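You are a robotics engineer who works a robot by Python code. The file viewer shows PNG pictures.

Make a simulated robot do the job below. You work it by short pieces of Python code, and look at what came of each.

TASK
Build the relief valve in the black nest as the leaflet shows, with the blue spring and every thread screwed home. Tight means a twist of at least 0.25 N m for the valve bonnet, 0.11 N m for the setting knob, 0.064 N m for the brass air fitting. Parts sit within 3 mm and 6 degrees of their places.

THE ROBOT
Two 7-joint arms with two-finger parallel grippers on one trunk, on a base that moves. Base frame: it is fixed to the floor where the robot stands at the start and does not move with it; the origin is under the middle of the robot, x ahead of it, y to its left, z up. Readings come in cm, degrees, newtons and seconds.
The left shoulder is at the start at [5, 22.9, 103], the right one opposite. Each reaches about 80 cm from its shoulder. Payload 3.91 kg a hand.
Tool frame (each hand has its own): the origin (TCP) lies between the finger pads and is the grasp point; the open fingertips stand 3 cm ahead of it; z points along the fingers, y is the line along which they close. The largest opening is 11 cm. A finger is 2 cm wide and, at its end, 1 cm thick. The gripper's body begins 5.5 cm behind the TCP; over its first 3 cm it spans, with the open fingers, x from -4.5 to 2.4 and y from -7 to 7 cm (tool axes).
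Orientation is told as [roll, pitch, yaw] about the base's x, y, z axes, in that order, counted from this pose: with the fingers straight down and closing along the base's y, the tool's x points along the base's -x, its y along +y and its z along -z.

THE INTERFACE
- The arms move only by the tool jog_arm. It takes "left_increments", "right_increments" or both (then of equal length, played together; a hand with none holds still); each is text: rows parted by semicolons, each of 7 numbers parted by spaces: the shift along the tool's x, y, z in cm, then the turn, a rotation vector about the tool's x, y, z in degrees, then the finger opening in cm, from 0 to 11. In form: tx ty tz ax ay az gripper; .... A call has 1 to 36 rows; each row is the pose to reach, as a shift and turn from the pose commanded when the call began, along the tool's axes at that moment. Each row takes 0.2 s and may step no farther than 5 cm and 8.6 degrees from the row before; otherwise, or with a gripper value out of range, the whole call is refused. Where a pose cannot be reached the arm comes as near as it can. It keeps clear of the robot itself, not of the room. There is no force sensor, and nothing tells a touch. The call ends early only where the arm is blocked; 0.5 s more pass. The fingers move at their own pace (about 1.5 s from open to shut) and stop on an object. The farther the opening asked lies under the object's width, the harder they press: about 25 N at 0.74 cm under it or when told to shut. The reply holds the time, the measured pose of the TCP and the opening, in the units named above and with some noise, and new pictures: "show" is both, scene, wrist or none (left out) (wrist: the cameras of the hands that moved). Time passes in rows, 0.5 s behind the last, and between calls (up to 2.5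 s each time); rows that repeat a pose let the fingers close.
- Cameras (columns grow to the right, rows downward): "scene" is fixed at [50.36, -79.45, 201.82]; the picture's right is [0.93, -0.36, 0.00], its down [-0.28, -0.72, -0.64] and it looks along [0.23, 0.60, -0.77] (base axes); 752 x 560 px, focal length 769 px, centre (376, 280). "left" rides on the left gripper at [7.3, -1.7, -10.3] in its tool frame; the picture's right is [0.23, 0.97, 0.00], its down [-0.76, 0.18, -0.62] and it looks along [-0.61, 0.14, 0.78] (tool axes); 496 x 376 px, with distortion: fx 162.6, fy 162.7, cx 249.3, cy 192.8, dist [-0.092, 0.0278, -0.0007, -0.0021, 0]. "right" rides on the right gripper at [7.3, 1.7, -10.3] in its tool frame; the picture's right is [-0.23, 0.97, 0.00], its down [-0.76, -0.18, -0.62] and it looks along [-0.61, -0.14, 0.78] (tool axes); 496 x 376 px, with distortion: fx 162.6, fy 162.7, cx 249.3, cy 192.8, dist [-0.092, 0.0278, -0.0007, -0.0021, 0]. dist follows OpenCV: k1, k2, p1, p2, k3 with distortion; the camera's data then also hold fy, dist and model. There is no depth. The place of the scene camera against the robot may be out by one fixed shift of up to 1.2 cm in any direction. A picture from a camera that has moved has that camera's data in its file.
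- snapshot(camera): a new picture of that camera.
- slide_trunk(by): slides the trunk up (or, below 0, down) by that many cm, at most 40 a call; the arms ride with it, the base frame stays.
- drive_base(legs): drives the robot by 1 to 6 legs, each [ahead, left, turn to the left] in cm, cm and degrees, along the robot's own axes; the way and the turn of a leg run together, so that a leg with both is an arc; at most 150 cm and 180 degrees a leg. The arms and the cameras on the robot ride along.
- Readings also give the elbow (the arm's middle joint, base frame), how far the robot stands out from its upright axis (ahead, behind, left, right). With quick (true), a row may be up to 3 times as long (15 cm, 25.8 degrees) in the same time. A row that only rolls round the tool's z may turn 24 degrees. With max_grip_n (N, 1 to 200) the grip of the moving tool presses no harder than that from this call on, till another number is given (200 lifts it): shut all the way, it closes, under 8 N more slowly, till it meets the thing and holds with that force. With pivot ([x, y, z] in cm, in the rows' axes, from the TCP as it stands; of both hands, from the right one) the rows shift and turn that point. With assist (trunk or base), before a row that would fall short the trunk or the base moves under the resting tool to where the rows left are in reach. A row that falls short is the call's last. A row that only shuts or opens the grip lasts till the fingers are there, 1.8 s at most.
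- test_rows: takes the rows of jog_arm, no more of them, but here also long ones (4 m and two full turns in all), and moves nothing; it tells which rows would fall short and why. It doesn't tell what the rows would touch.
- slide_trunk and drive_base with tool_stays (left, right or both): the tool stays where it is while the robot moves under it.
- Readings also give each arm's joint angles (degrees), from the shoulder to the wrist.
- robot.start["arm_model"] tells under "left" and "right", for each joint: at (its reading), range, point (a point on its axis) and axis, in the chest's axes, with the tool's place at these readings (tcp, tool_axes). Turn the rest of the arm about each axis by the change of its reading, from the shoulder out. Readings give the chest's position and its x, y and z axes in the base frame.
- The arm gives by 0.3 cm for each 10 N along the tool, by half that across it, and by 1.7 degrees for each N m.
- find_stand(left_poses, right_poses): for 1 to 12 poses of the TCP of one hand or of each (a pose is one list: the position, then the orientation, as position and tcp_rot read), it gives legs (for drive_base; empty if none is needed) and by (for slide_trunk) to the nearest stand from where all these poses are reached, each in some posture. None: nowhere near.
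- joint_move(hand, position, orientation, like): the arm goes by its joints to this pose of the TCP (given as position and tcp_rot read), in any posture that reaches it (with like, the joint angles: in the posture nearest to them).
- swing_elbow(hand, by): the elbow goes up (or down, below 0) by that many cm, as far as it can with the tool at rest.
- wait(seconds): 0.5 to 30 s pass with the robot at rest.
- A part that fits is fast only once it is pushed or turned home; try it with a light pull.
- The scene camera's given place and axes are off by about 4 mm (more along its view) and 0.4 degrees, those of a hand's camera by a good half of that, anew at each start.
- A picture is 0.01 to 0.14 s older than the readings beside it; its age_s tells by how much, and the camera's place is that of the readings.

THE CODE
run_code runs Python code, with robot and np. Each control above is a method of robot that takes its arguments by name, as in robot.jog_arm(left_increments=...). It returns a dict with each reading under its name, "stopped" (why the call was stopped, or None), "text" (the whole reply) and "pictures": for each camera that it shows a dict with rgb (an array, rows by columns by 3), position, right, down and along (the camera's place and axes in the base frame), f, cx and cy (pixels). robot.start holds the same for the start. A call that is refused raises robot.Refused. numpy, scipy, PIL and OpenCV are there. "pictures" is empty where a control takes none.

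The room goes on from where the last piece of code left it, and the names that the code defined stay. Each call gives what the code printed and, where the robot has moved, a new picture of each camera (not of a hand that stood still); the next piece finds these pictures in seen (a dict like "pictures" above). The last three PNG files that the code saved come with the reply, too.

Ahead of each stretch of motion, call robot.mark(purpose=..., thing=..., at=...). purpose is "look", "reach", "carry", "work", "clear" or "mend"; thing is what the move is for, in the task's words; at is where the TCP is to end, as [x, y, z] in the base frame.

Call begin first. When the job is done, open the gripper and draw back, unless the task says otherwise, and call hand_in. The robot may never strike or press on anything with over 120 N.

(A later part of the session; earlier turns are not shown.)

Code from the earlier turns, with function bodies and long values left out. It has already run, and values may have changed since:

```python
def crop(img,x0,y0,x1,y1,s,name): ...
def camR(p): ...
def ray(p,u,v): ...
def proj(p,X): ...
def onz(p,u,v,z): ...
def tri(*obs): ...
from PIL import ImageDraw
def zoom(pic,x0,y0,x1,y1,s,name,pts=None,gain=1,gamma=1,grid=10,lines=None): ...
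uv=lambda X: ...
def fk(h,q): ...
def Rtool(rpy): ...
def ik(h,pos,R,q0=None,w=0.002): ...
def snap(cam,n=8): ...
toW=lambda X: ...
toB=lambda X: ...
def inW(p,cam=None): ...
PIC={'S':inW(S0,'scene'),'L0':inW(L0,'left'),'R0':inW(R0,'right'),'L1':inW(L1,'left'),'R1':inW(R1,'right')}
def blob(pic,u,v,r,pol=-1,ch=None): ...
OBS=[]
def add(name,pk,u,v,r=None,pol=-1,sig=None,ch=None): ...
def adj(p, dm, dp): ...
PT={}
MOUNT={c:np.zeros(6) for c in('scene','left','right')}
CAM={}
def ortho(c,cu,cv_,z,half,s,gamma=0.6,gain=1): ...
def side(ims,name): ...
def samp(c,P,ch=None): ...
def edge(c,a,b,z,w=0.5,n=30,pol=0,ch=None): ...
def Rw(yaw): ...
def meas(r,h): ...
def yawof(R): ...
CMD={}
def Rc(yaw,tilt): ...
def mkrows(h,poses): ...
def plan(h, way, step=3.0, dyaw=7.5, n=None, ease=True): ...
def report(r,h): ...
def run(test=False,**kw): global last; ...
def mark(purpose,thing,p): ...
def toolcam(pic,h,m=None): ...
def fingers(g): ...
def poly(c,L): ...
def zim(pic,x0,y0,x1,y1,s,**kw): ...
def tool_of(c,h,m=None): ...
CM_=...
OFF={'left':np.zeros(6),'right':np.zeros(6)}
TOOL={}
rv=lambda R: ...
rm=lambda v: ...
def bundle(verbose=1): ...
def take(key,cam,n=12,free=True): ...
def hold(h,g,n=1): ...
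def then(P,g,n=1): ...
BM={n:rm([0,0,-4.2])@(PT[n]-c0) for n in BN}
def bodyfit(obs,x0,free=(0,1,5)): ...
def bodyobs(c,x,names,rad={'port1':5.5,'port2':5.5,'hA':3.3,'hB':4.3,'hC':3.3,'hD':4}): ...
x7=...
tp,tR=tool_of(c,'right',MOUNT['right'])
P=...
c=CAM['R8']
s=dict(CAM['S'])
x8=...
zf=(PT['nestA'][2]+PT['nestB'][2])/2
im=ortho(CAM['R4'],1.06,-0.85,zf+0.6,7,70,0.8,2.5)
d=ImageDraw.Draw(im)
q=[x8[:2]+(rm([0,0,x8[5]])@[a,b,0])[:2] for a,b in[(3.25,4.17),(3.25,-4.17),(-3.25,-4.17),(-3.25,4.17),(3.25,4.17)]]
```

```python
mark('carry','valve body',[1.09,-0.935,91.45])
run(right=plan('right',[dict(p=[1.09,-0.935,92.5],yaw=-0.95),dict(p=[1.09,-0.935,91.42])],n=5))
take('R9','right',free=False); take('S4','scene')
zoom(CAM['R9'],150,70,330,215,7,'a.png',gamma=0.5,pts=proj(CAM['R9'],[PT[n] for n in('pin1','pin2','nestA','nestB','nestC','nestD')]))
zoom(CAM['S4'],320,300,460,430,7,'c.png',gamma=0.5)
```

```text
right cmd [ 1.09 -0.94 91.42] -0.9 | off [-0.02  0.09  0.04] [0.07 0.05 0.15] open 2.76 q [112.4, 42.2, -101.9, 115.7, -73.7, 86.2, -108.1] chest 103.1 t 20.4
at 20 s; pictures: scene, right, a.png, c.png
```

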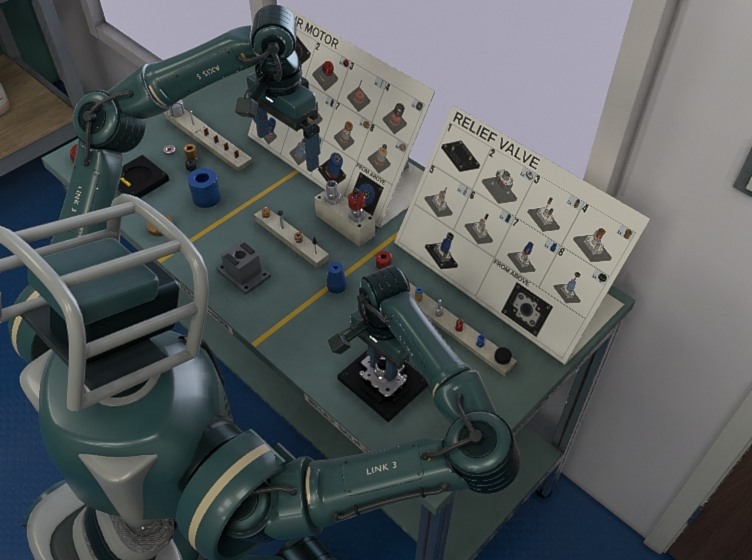

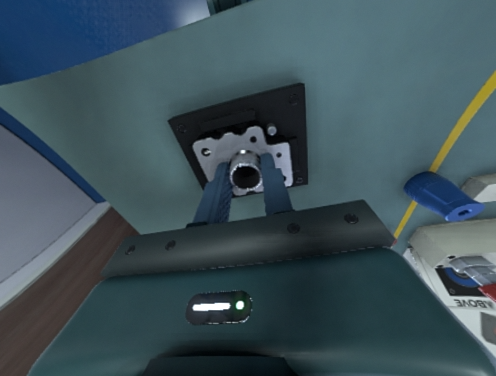

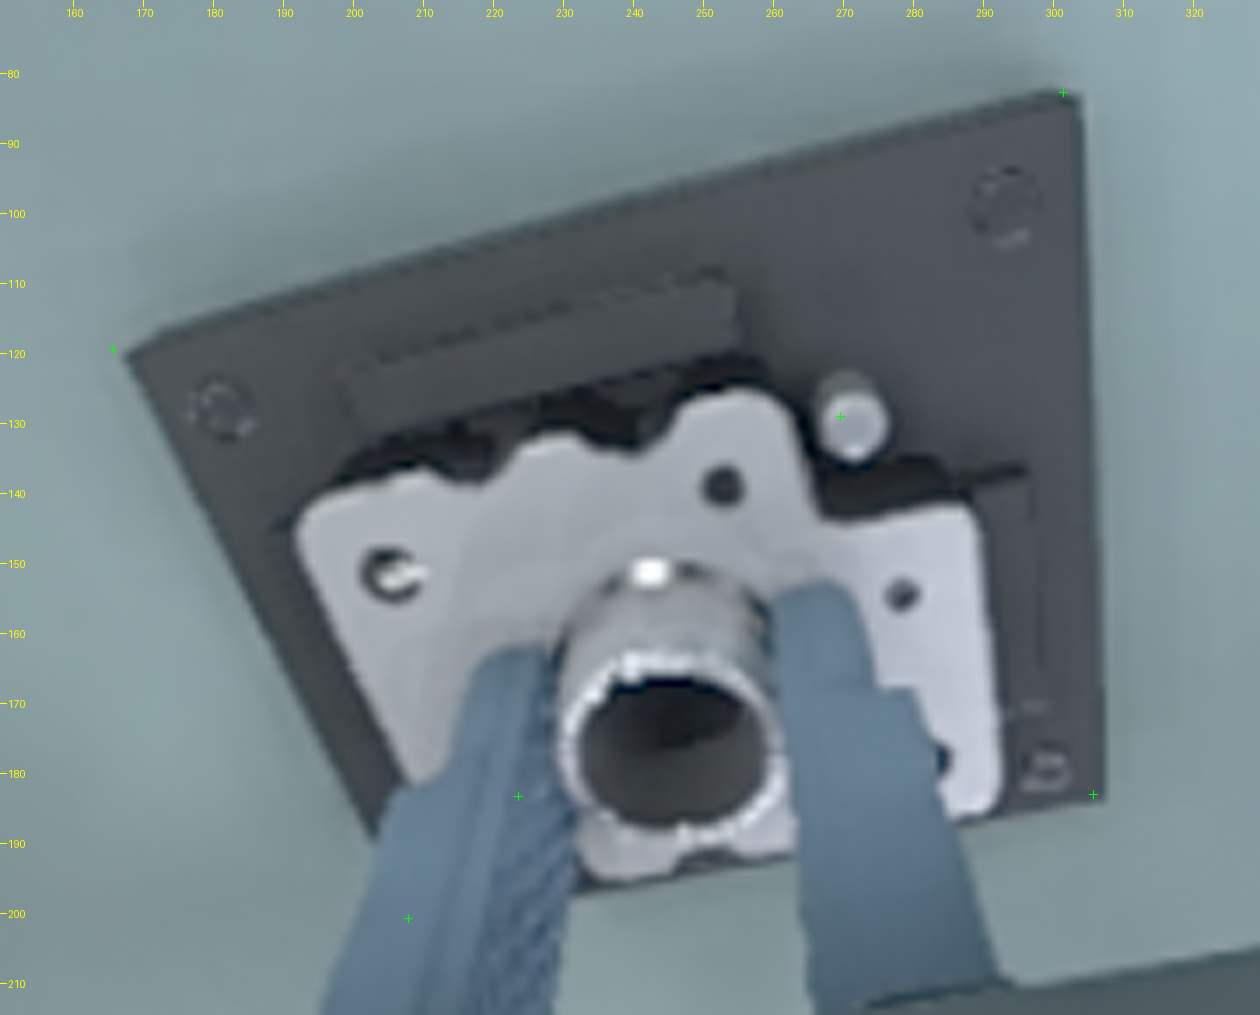

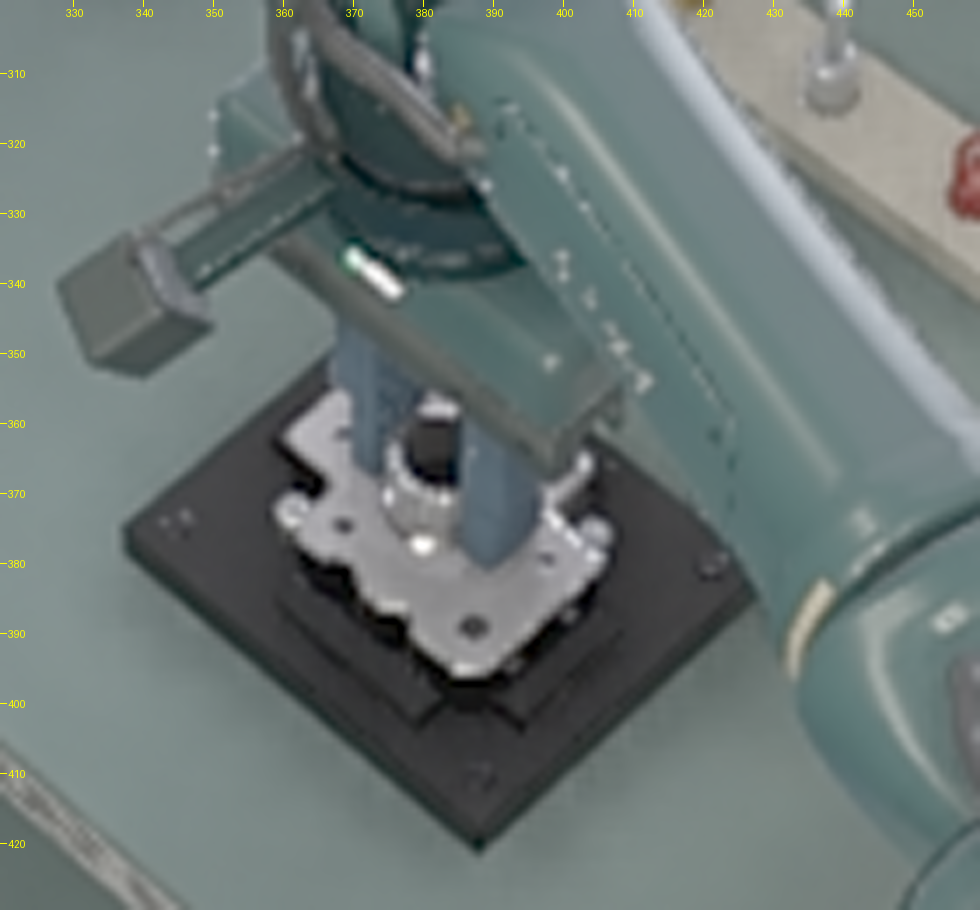

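```python
add('pin1','R9',271.4,130.1,6.5,1); add('nestC','R9',166.9,120.6); add('nestA','R9',307.4,183.8); add('nestD','R9',303.6,83.6); add('bonnet','R9',463,213,4.5,-1)
bundle(0)
c=CAM['R9']; s=dict(CAM['S']); s['f32']=PIC['S4']['f32']
x9=bodyfit([(c,'port2',205.2,151.6),(c,'hB',*blob(c,252.6,138.8,4.3)),(c,'hA',*blob(c,278.3,154.2,3.3)),(c,'bore',245.3,176.9),(s,'port2',*blob(s,387,389,3)),(s,'hB',*blob(s,368.5,374.6,2.3))],[1,-.9,88.3,0,0,0],free=(0,1,2,5))
print(TOOL['R9'][0],TOOL['R8'][0],PT['nestA'],PT['nestB'],PT['tapeR'],PT['port1'])
side([zim(PIC['R5'],360,175,496,225,10,gamma=0.8)],'a.png')
side([zim(PIC['R7'],360,175,496,235,10,gamma=0.8)],'b.png')
side([zim(PIC['S'],385,265,450,325,16,gamma=0.8)],'c.png')
```

```text
body [ 1.087 -0.84  88.213  0.     0.    -0.258] res [ 0.1 -0.  -0.  -0.   0.1 -0.1 -0.1  0.3 -0.1  0.3 -0.1  0.1]
[ 1.087 -0.792 91.498] [ 1.152 -0.849 92.911] [ 6.23   5.212 86.145] [ 6.151 -7.074 86.096] [-9.502 21.779 84.633] [ 11.141 -11.834  86.841]
at 20 s; pictures: a.png, b.png, c.png
```

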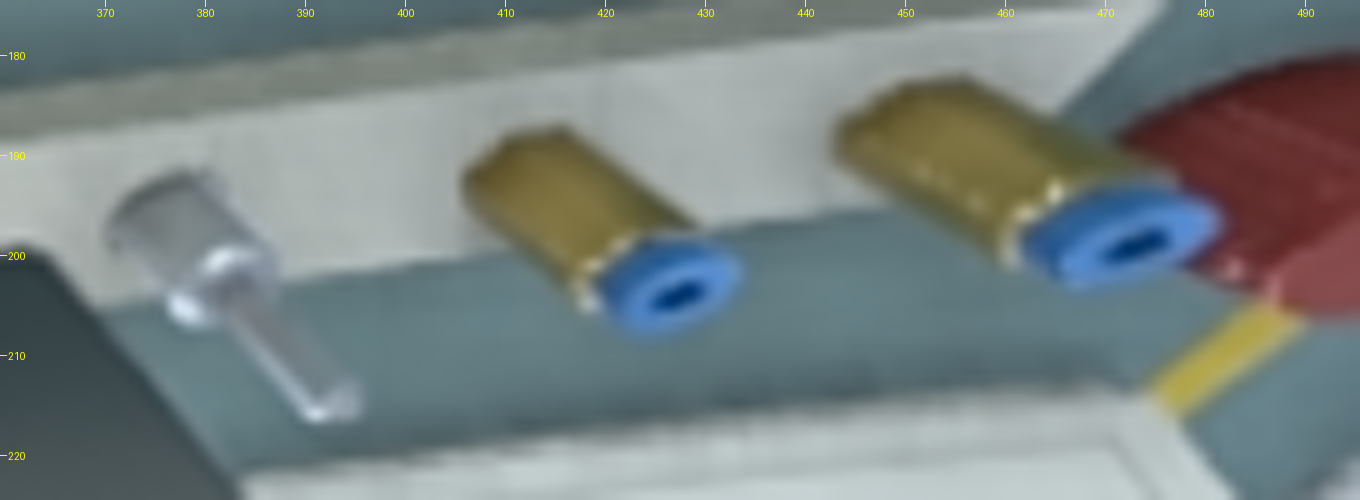

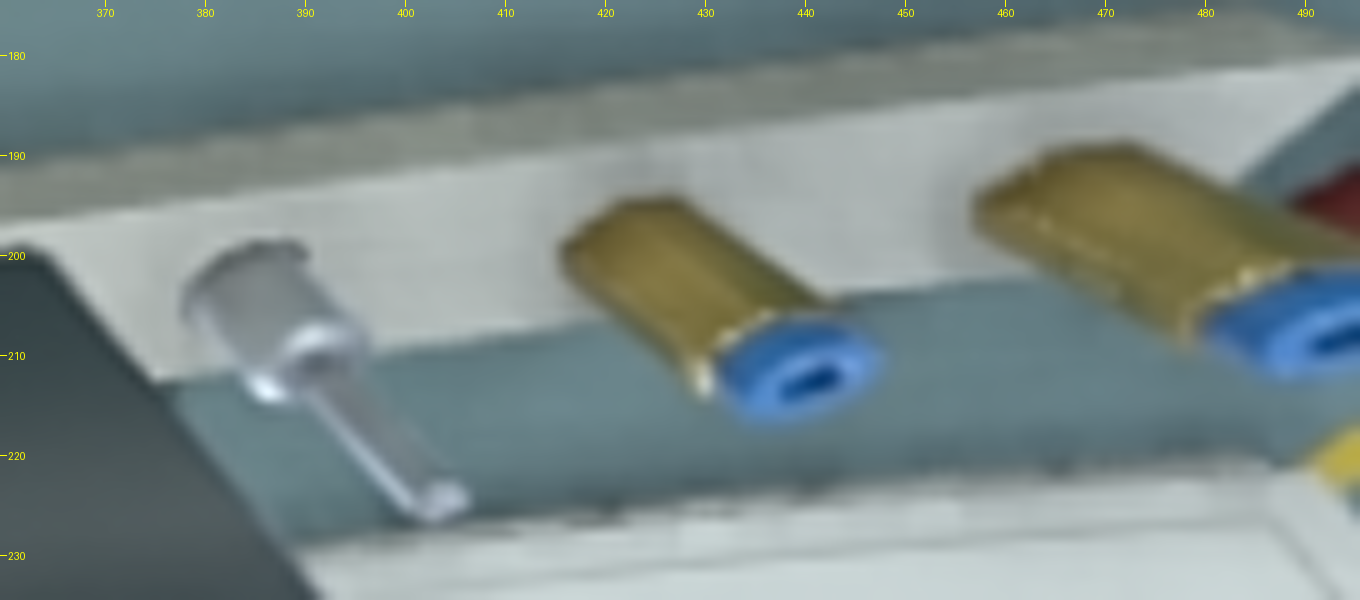

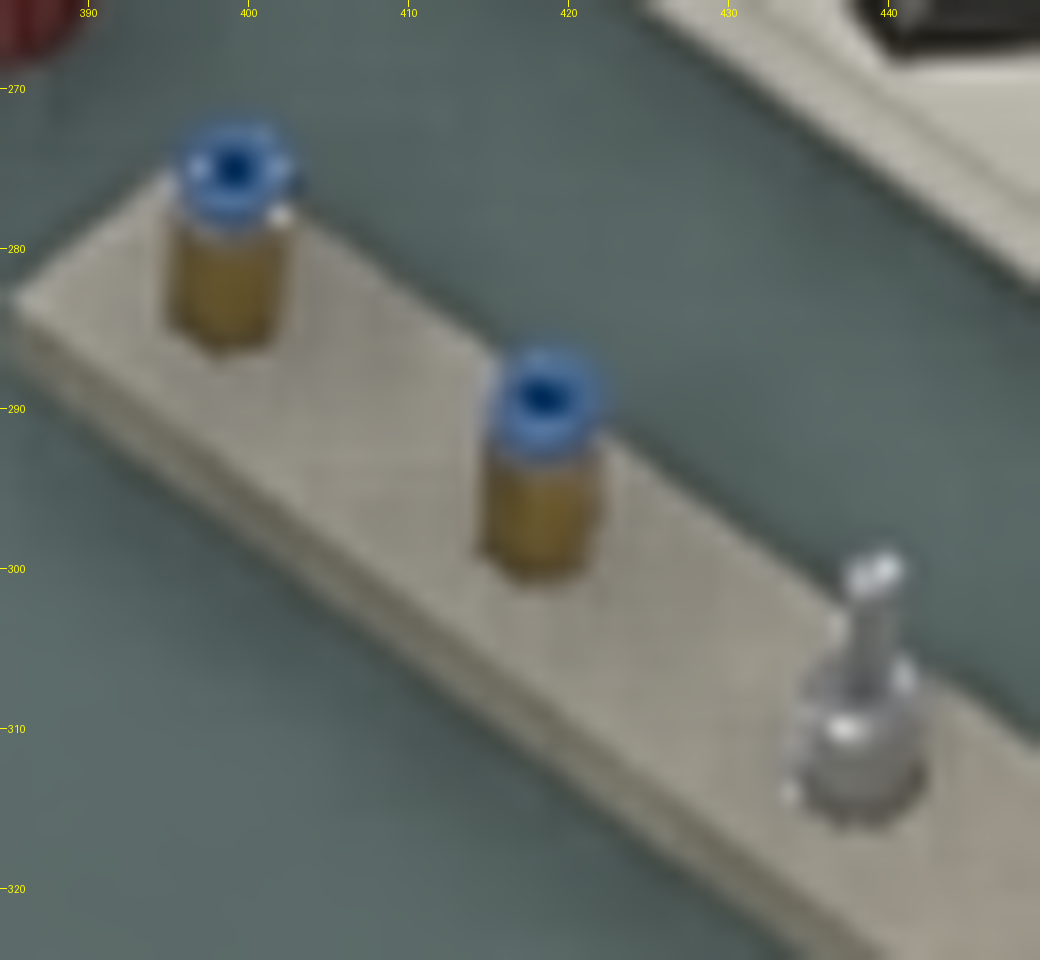

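```python
add('fit2','R5',427.3,204,None); add('fit1','R5',473,199); add('poptip','R5',392.5,214.8)
add('fit2','R7',440.7,212.5); add('poptip','R7',403,224.6); add('pin2','R7',390.5,71,8,1)
add('fit1','S',399.1,275.0); add('fit2','S',418.5,289.4)
CM_.pop('R7',None)
bundle(0); print(PT['fit1'],PT['fit2'],PT['poptip'],OFF['right'],MOUNT['right'])
for k in('R5','R7'): print(k,TOOL[k][0])
mark('clear','valve body',[1.09,-0.94,94.5])
run(right=hold('right',4.0))
f2=PT['fit2']; tgt=np.array([f2[0],f2[1],92.6])-OFF['right'][:3]
P=plan('right',[dict(p=[1.09,-0.94,94.6]),dict(p=[3.5,0.2,95.4]),dict(p=[tgt[0]-2,tgt[1]-0.8,94.6],yaw=0,g=3.2),dict(p=tgt)],step=2.8)
mark('reach','brass air fitting',[tgt[0],tgt[1],89.6])
run(right=P)
take('R10','right'); take('S5','scene')
zoom(CAM['R10'],200,110,300,200,12,'a.png',gamma=0.7,pts=proj(CAM['R10'],[PT[n] for n in('fit1','fit2','poptip')]))
```

```text
[18.616 11.441 88.646] [18.595  6.489 88.614] [18.677  1.516 89.583] [-0.075  0.107  0.002  0.185  0.048  0.08 ] [ 0.361 -0.137  0.246  0.357  0.225  0.125]
R5 [  8.724 -15.396  92.818]
R7 [  8.873 -15.369  91.134]
right cmd [ 1.09 -0.94 91.42] -0.9 | off [-0.22  0.17  0.19] [ 0.17 -0.05  0.15] open 4.01 q [112.4, 42.2, -101.8, 115.9, -73.7, 86.1, -107.9] chest 103.1 t 21.0 
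right cmd [18.67  6.38 92.6 ] 0.0 | off [-0.09  0.08 -0.01] [0.47 0.05 0.  ] open 3.21 q [104.5, 13.0, -100.0, 61.1, -74.4, 91.0, -133.1] chest 103.1 t 23.6
at 24 s; pictures: scene, right, a.png
```

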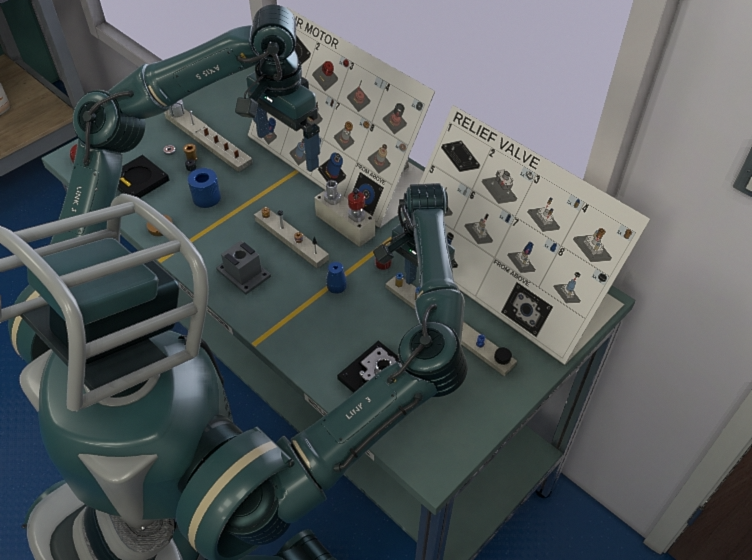

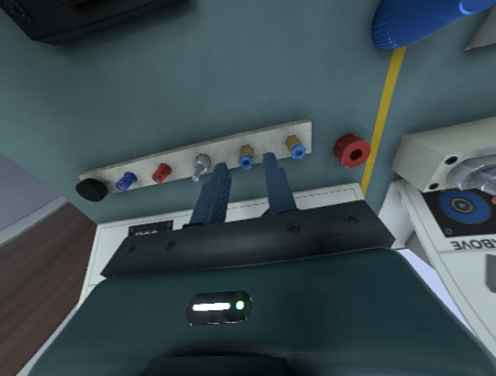

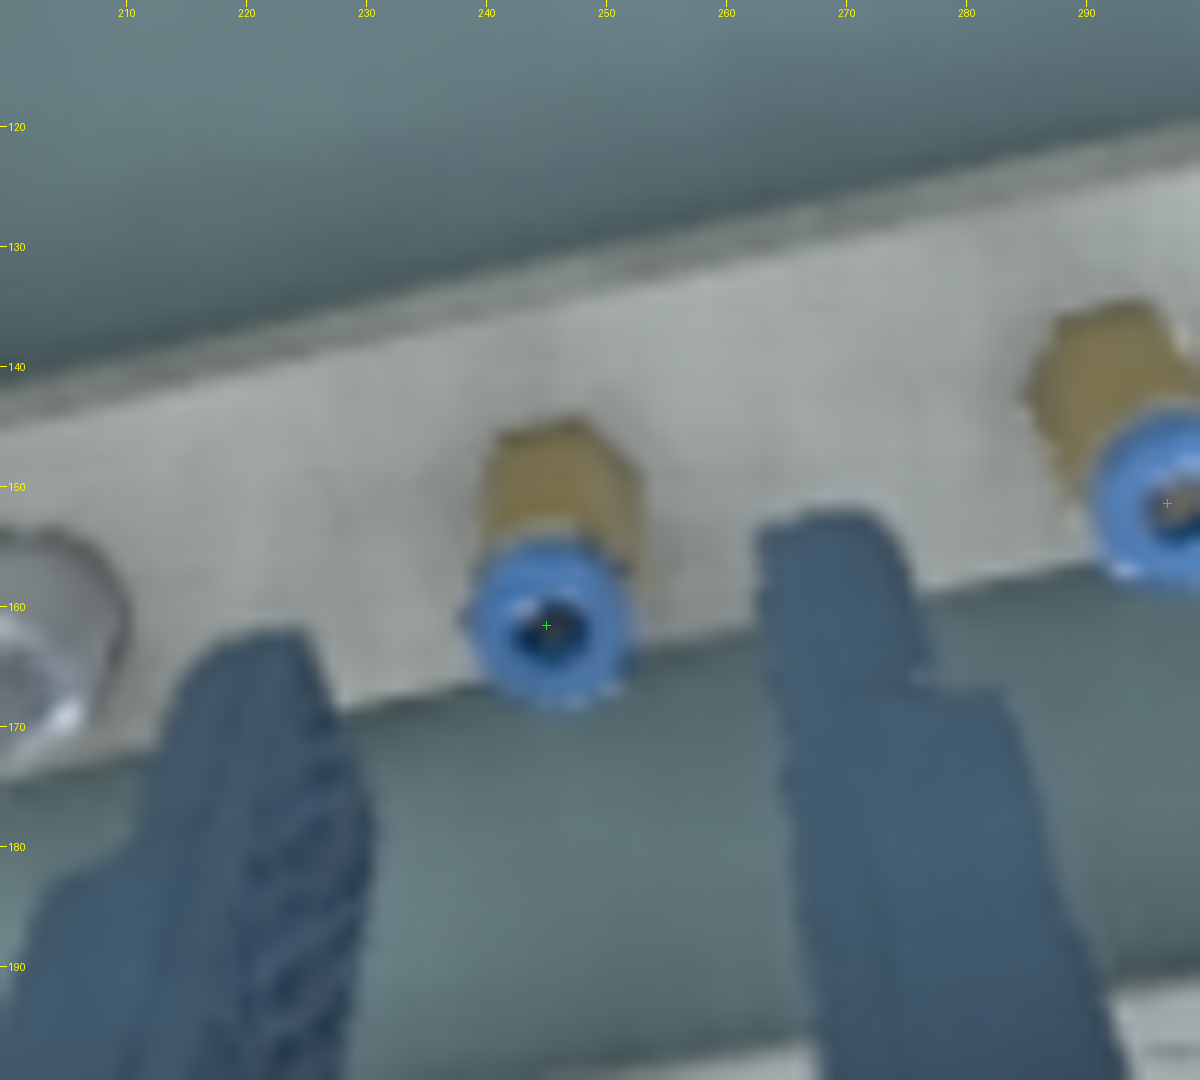

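```python
c=CAM['R10']
side([zim(c,280,110,370,180,9,gamma=0.7),zim(c,65,150,155,220,9,gamma=0.7)],'b.png')
add('fit2','R10',245.6,161.9); add('fit1','R10',297.3,151.5); add('redcap','R10',355.5,155,6,-1); OBS.pop()
add('rackA','S',384.6,283.2); add('rackA','L1',191.3,126.8); add('rackB','S',503.8,372.3); add('rackB','L1',76,102.8); add('rackB','R1',215.8,185); add('rackB','R2',252.2,194.3)
bundle(0); print(PT['rackA'],PT['rackB'],PT['fit1'],PT['fit2'],TOOL['R10'][0],yawof(TOOL['R10'][1]))
zr=(PT['rackA'][2]+PT['rackB'][2])/2
side([ortho(CAM[k],18.6,9,zr,4.5,60,0.8) for k in('R10','R7','S')],'a.png')
```

```text
[16.807 13.488 86.038] [ 16.689 -15.529  85.907] [18.589 11.405 88.669] [18.583  6.475 88.631] [18.593  6.523 92.622] [ 0.181 -0.013  0.009]
at 24 s; pictures: b.png, a.png
```

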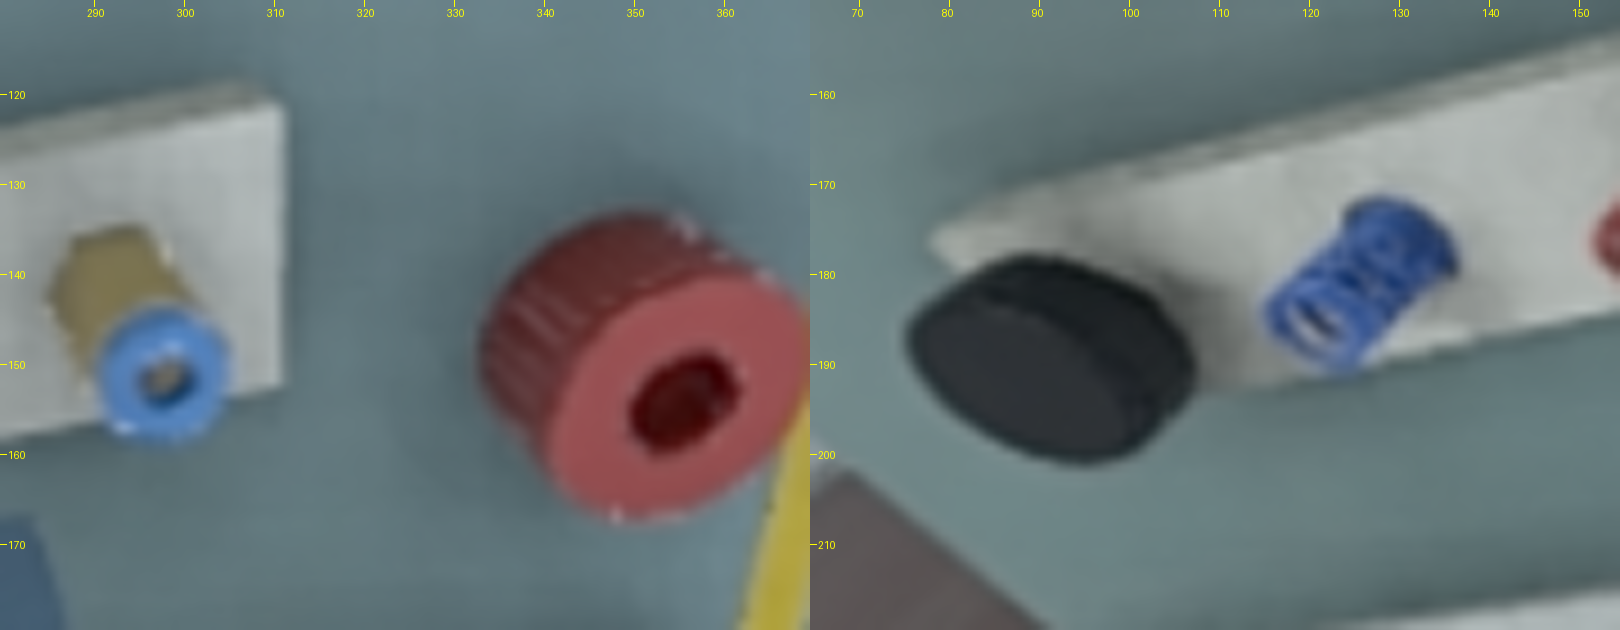

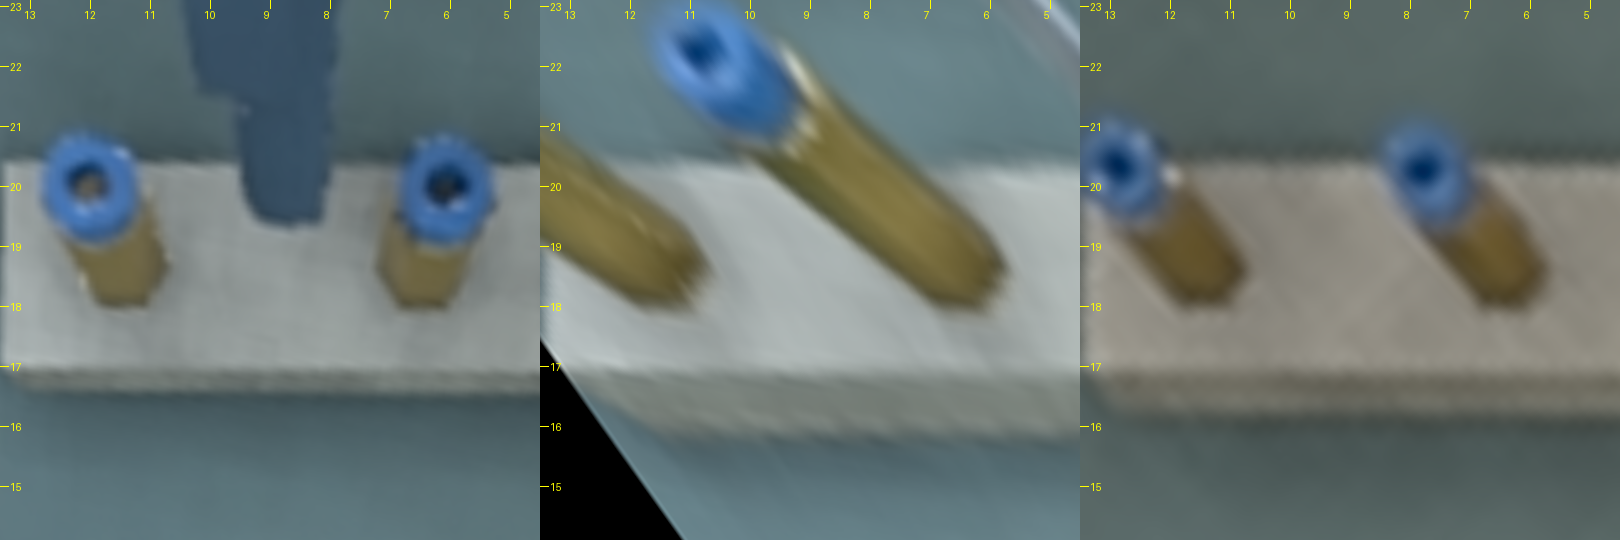

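```python
tc=toolcam(PIC['R10'],'right',MOUNT['right'])
for px in [(262.5,153.5),(272,152.2),(274.8,155),(276,160),(277.3,166.5),(283,167),(288,185),(293,197)]:
    o,d=ray(tc,*px); X=o+d*(1-o[0])/d[0]; print(px,X-[0,1.6,0])
def gocmd(h,p): return np.array(p,float)-OFF[h][:3]
tg=np.array([18.585,6.478,89.45])-(TOOL['R10'][0]-CMD['right']['p'])*0.6-OFF['right'][:3]*0.4; print(tg)
P=plan('right',[dict(p=[tg[0],tg[1],92.0],yaw=29.9,g=2.6,tilt=[-0.3,-0.05]),dict(p=tg)],step=1.5)
run(test=True,right=P)
```

```text
(262.5, 153.5) [1.    0.101 2.951]
(272, 152.2) [1.    0.912 2.825]
(274.8, 155) [1.    1.077 2.215]
(276, 160) [1.    1.065 1.348]
(277.3, 166.5) [1.    1.033 0.354]
(283, 167) [1.    1.414 0.137]
(288, 185) [ 1.     1.376 -2.021]
(293, 197) [ 1.     1.447 -3.166]
[18.662  6.348 89.432]
every row is in reach
at 24 s; pictures: scene
```

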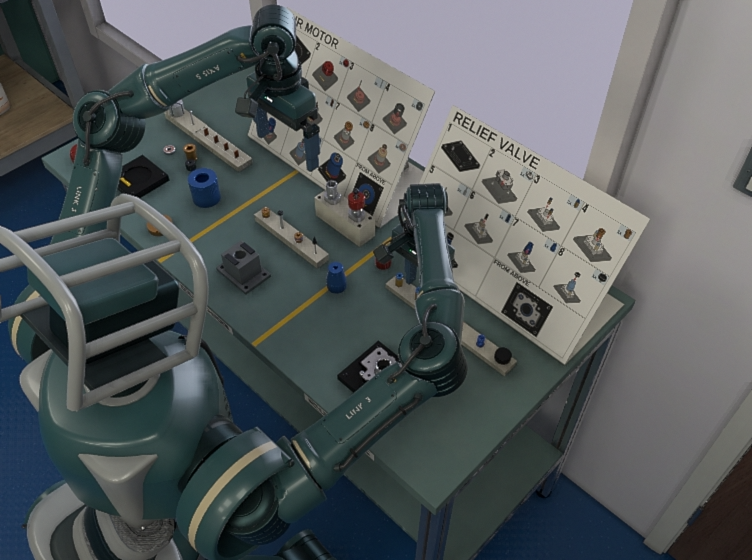

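```python
mark('reach','brass air fitting',tg)
run(right=P)
take('R11','right')
c=CAM['R11']
zoom(c,200,120,300,210,10,'a.png',gamma=0.7,pts=proj(c,[PT[n] for n in('fit1','fit2','poptip')]))
tc=toolcam(c,'right',MOUNT['right']); print(proj(tc,[0,0,89.45-88.63]),proj(c,PT['fit2']))
```

```text
right cmd [18.66  6.35 89.43] 29.9 | off [-0.11  0.04 -0.  ] [ 0.15  0.31 -0.  ] open 2.64 q [101.4, 13.6, -100.3, 62.6, -76.6, 88.8, -162.1] chest 103.06 t 25.5 
[[245.547 180.639]] [[247.923 181.665]]
at 26 s; pictures: scene, right, a.png
```

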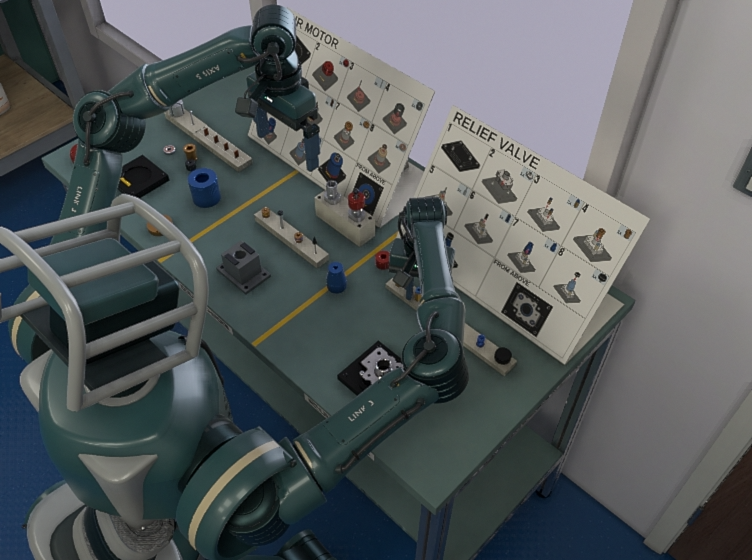

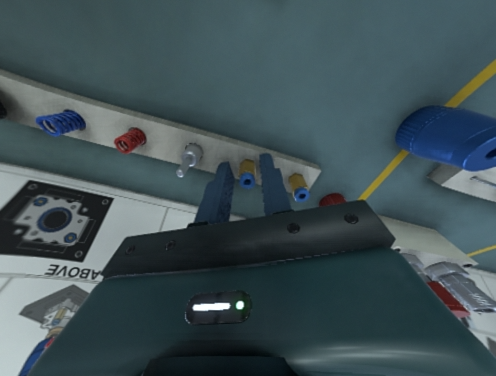

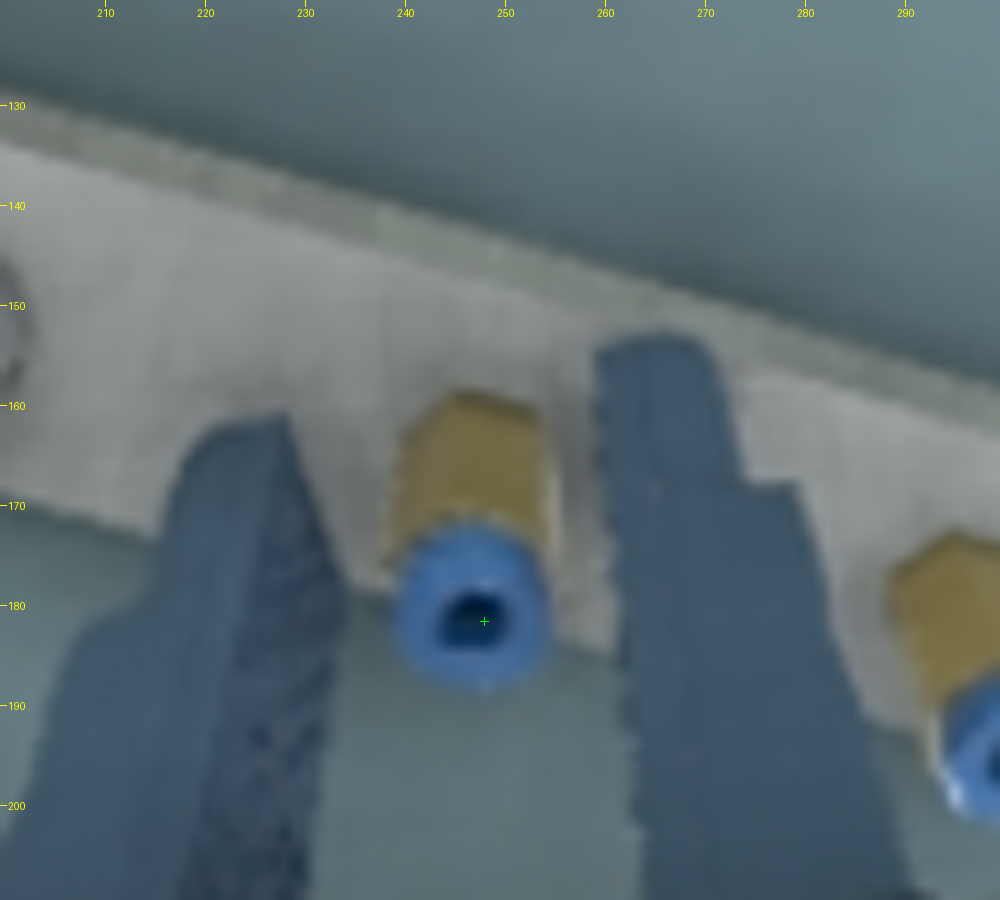

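```python
c=CAM['R11']
add('fit2','R11',246.8,181.7,sig=0.3); add('fit1','R11',*blob(c,301.3,195.8,4.5,-1),sig=0.3); add('rackA','R10',311.2,121.2); add('rackB','R10',77.6,176.2)
side([zim(c,165,130,225,190,10,gamma=0.7),zim(c,280,150,340,210,10,gamma=0.7)],'a.png')
add('poptip','R11',179.3,175); OBS.pop()
bundle(0)
def intool(k,X): return TOOL[k][1].T@(np.array(X)-TOOL[k][0])
print(PT['fit2'],PT['fit1'],MOUNT['right'],OFF['right']); print(intool('R11',PT['fit2']),intool('R10',PT['fit2']),TOOL['R11'][0]-CM_['R11'][0],yawof(TOOL['R11'][1]))
```

```text
[18.583  6.478 88.652] [18.581 11.416 88.695] [ 0.351 -0.145  0.241  0.385  0.193  0.093] [-0.082  0.098  0.006  0.207  0.078  0.046]
[-0.074  0.084  0.762] [ 0.002 -0.059  3.967] [-0.099  0.023 -0.017] [-0.02   0.241 29.858]
at 26 s; pictures: a.png
```

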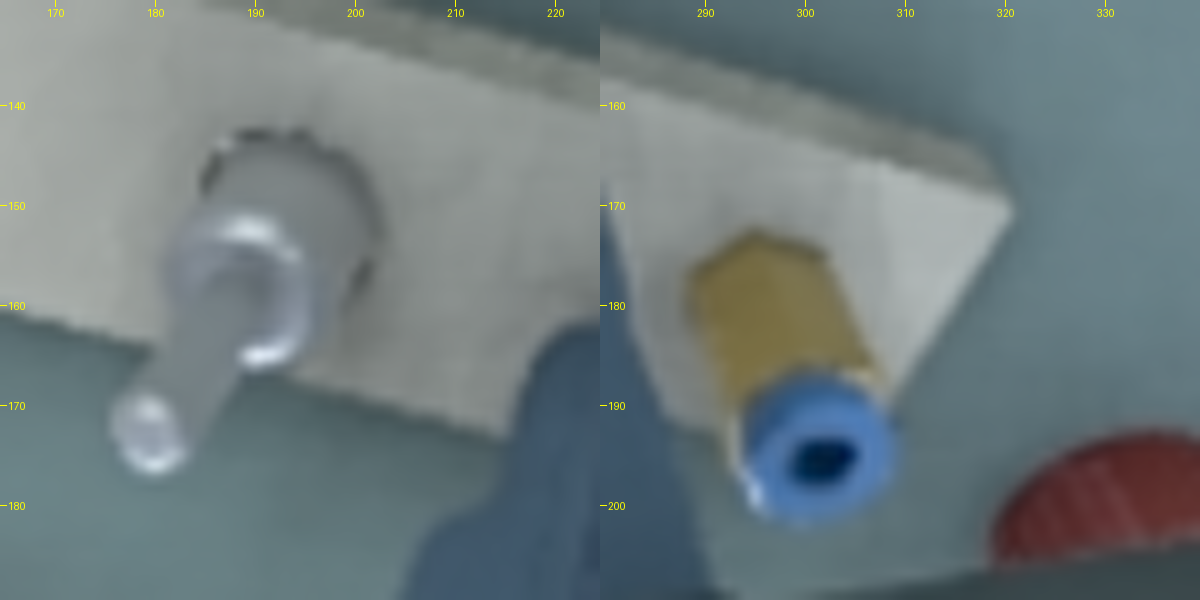

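```python
tg=CMD['right']['p']+TOOL['R11'][1]@np.array([-0.07,0.08,0]); 
mark('reach','brass air fitting',tg)
run(right=then(plan('right',[dict(p=tg,g=2.0)],n=1),0,1))
take('R12','right',free=False)
PORT={n:x9[:3]+rm(x9[3:])@BM[n] for n in('port1','port2')}; print(PORT)
h1=gocmd('right',[PORT['port1'][0],PORT['port1'][1],93.9])
P=plan('right',[dict(p=[tg[0],tg[1],92.2]),dict(p=[tg[0]-1.5,tg[1]-0.4,94.2]),dict(p=[h1[0]+1.5,h1[1]+0.4,94.8]),dict(p=h1)],step=2.4)
mark('carry','brass air fitting',[h1[0],h1[1],92.3])
run(right=P)
take('R13','right'); take('S6','scene'); take('L3','left',free=False)
side([zim(PIC['R12'],215,135,275,205,10,gamma=0.7),zim(PIC['R13'],175,105,295,205,7,gamma=0.7)],'a.png')
side([zim(PIC['S6'],345,325,425,405,9,gamma=0.6),zim(PIC['L3'],90,10,170,90,9,gamma=0.6)],'b.png')
```

```text
right cmd [18.68  6.45 89.43] 29.9 | off [-0.12  0.1  -0.05] [ 0.15  0.31 -0.1 ] open 1.29 q [101.4, 13.3, -100.3, 62.2, -76.6, 88.8, -162.1] chest 103.06 t 26.2 
{'port1': array([ 3.298,  2.248, 88.213]), 'port2': array([-1.124, -3.928, 88.213])}
right cmd [ 3.38  2.15 93.89] 29.9 | off [-0.13  0.11  0.05] [ 0.2   0.22 -0.1 ] open 1.29 q [112.1, 35.2, -98.3, 107.4, -71.3, 89.4, -139.2] chest 102.98 t 28.7
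at 29 s; pictures: scene, right, a.png, b.png
```

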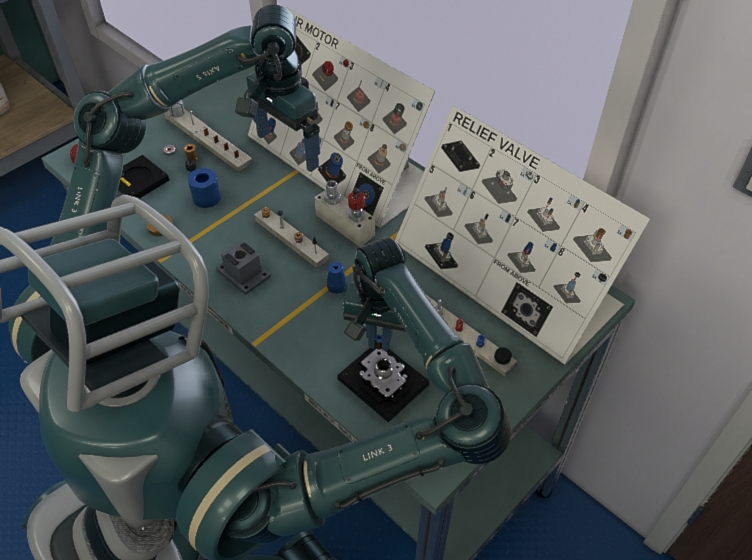

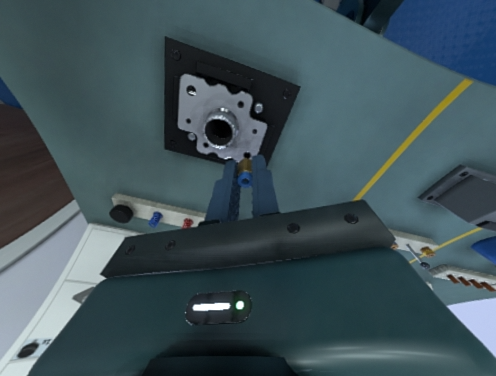

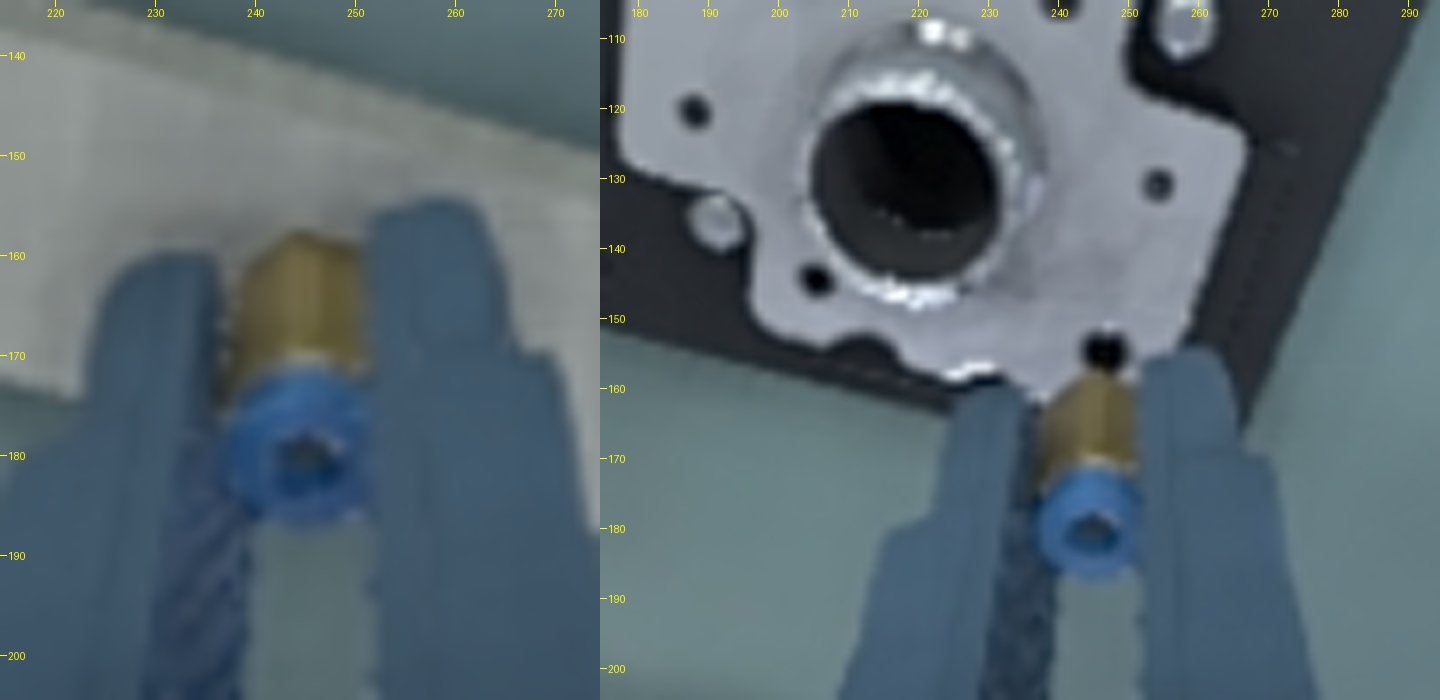

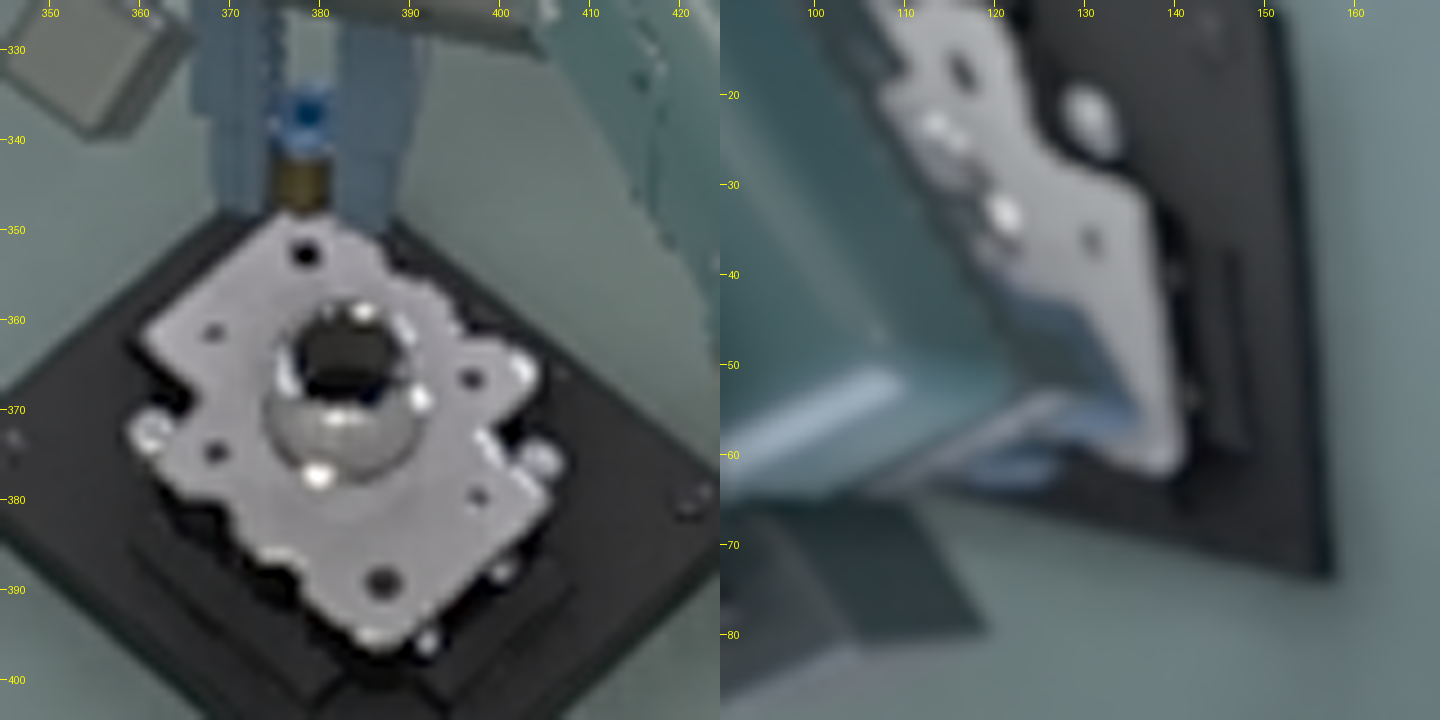

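```python
def addS(name,key,u,v,r=None,pol=-1,sig=None,ch=None):
    if r: u,v=blob(PIC[key],u,v,r,pol,ch)
    add(name,'S',u,v,sig=sig or (0.15 if r else 0.3))
for n,u,v,r_ in[('port1',378.5,352.8,2.8),('port2',387,389.3,3),('hA',368.3,361.5,2),('hB',368.5,374.7,2.3),('hC',397.7,379.7,2),('hD',396.9,366.6,2.3)]: addS('n'+n,'S6',u,v,r_)
for n,u,v,r_ in[('port1',246.5,154.8,None),('hA',254.2,130.9,3.2),('hB',240,103.8,4.5),('hC',188,120.3,3.3),('hD',205.3,144.5,3.3)]: add('n'+n,'R13',u,v,r_,sig=0.2)
add('pin1','R13',258,107.6,6,1); add('nestC','R13',164.8,36.5); OBS.pop()
add('heldF1','R13',244.9,180.1,sig=0.3); addS('heldF1','S6',378.6,337.1,2.2,ch=[0.5,0.5,0])
c=CAM['R13']; zoom(c,155,25,310,195,7,'a.png',gamma=0.6,pts=[o[2:4] for o in OBS if o[1]=='R13'])
bundle(0)
for n in PT:
    if n[0]=='n' or n=='heldF1': print(n,PT[n],[(o[1],np.round(proj(CAM[o[1]],PT[n])[0]-o[2:4],1).tolist()) for o in OBS if o[0]==n])
print(intool('R13',PT['heldF1']),TOOL['R13'][0]-CM_['R13'][0],yawof(TOOL['R13'][1]))
```

```text
nestA [ 6.217  5.215 86.171] [('S', [-0.0, 0.1]), ('R1', [0.1, 0.0]), ('L1', [-0.1, 0.1]), ('L2', [-0.1, 0.1]), ('R8', [0.2, -0.1]), ('R9', [-0.1, 0.1])]
nestB [ 6.133 -7.068 86.131] [('S', [-0.0, 0.0]), ('R1', [0.1, -0.2]), ('L1', [-0.1, 0.1]), ('R2', [-0.0, 0.1])]
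nestD [-3.996  5.413 85.789] [('S', [0.1, 0.3]), ('R1', [0.2, 0.1]), ('L1', [0.2, -0.5]), ('R4', [-0.1, 0.5]), ('R8', [0.2, -0.1]), ('R9', [0.0, -0.1])]
nestC [-4.143 -7.001 86.068] [('R4', [-0.2, 0.1]), ('S', [0.4, -0.4]), ('R1', [-0.4, -0.1]), ('R8', [0.2, -0.1]), ('R9', [0.1, -0.2])]
heldF1 [ 3.205  2.178 93.139] [('R13', [0.0, 0.1]), ('S', [-0.0, 0.1])]
nhA [ 0.719  2.283 88.242] [('S', [0.0, -0.0]), ('R13', [0.0, -0.0])]
nhB [-1.179  0.396 88.172] [('S', [0.0, -0.0]), ('R13', [0.0, -0.0])]
nhC [ 1.509 -3.918 88.244] [('S', [-0.0, 0.0]), ('R13', [-0.0, 0.0])]
nhD [ 3.412 -2.029 88.22 ] [('S', [0.1, -0.1]), ('R13', [0.0, -0.1])]
nport1 [ 3.283  2.245 88.285] [('S', [0.1, -0.1]), ('R13', [0.1, -0.2])]
[ 0.094 -0.029  0.761] [-0.106  0.101  0.006] [-0.043  0.193 29.818]
at 29 s; pictures: a.png
```

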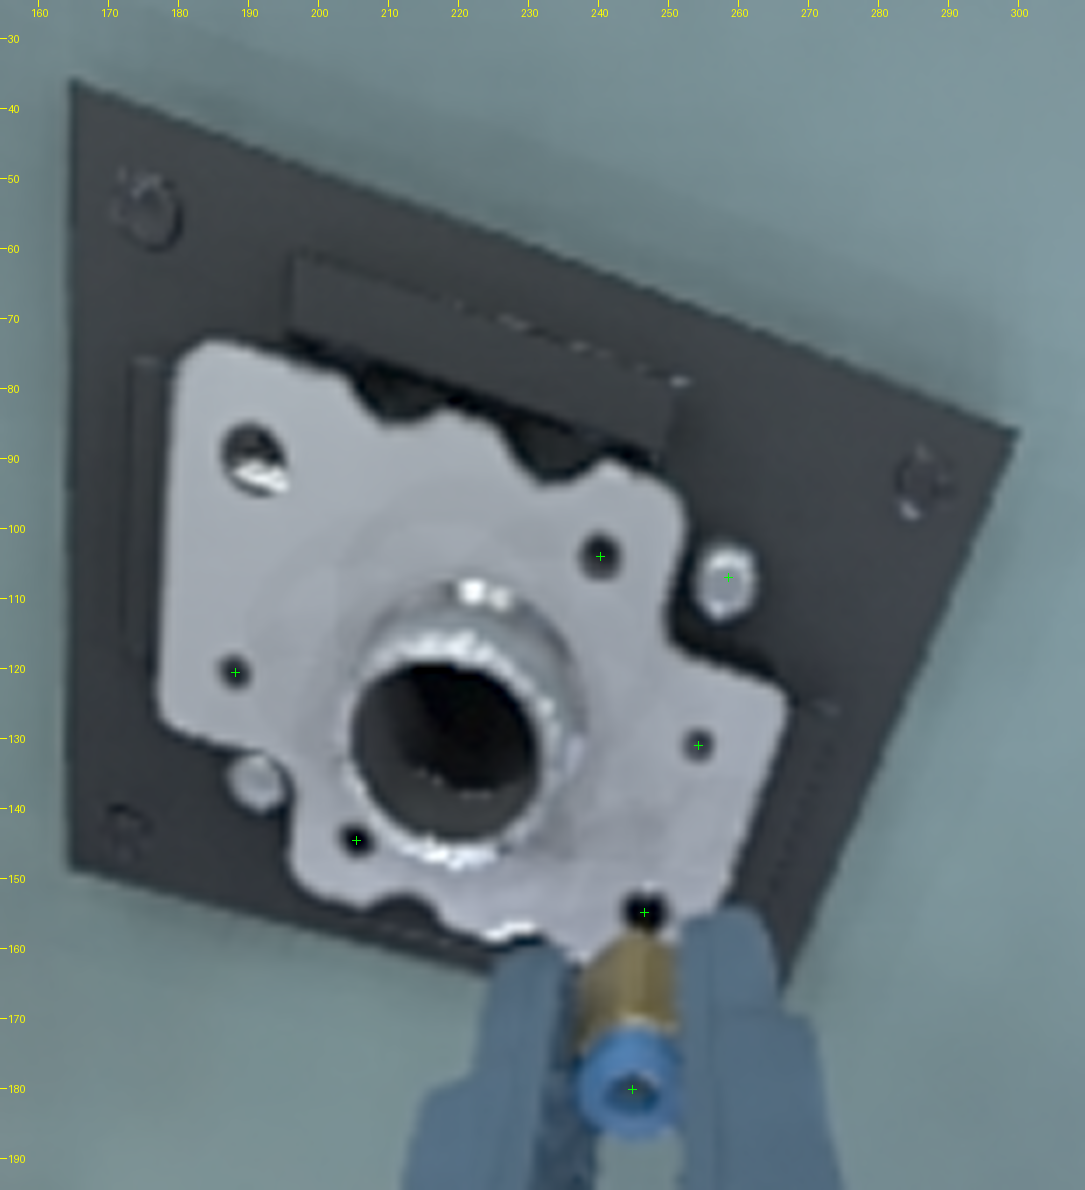

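```python
add('nport2','R13',190.7,90,sig=0.3); add('nestC','R13',164.4,35.5); add('nestD','R13',300,86); add('nestB','R13',163.8,148.7); add('pin1','R13',258,107.6,sig=0.3); add('pin2','R13',191.3,136.3,sig=0.3)
bundle(0)
c=CAM['R13']; s=CAM['S']
ob=[(CAM[o[1]],o[0][1:],o[2],o[3]) for o in OBS if o[0] in('nport1','nport2','nhA','nhB','nhC','nhD')]
XB=bodyfit(ob,x9,free=(0,1,2,5)); PORT={n:XB[:3]+rm(XB[3:])@BM[n] for n in('port1','port2','bore')}; print(PORT,PT['heldF1'],intool('R13',PT['heldF1']))
def circ(cx,cy,z,r,n=24,a0=0): 
    a=np.radians(a0)+np.linspace(0,2*np.pi,n+1); return np.stack([cx+r*np.cos(a),cy+r*np.sin(a),np.full(n+1,z)],1)
tc=toolcam(c,'right',MOUNT['right']); o=intool('R13',PT['heldF1'])
def fitlines(tc,x,y,z): return [proj(tc,circ(x,y,z+2.68,0.75,6)),proj(tc,circ(x,y,z+0.55,0.75,6)),proj(tc,circ(x,y,z,0.62)),proj(tc,circ(x,y,z,0.25))]
o11=intool('R11',PT['fit2']);o10=intool('R10',PT['fit2'])
side([zim(c,228,145,262,195,18,gamma=0.7,lines=fitlines(tc,*o)+[proj(c,circ(*PORT['port1'],0.36))]),zim(CAM['R11'],228,145,262,195,18,gamma=0.7,lines=fitlines(tc,*o11))],'a.png')
```

```text
body [ 1.08  -0.82  88.238  0.     0.    -0.185] res [ 0.1 -0.1  0.1 -0.1 -0.   0.1  0.  -0.1 -0.   0.2 -0.   0.   0.2 -0.   0.  -0.  -0.1  0.1 -0.1 -0.1 -0.  -0.2 -0.   0.1]
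{'port1': array([ 3.287,  2.271, 88.238]), 'port2': array([-1.127, -3.91 , 88.238]), 'bore': array([ 1.08 , -0.82 , 90.187])} [ 3.174  2.176 93.155] [ 0.099 -0.026  0.742]
at 29 s; pictures: a.png
```

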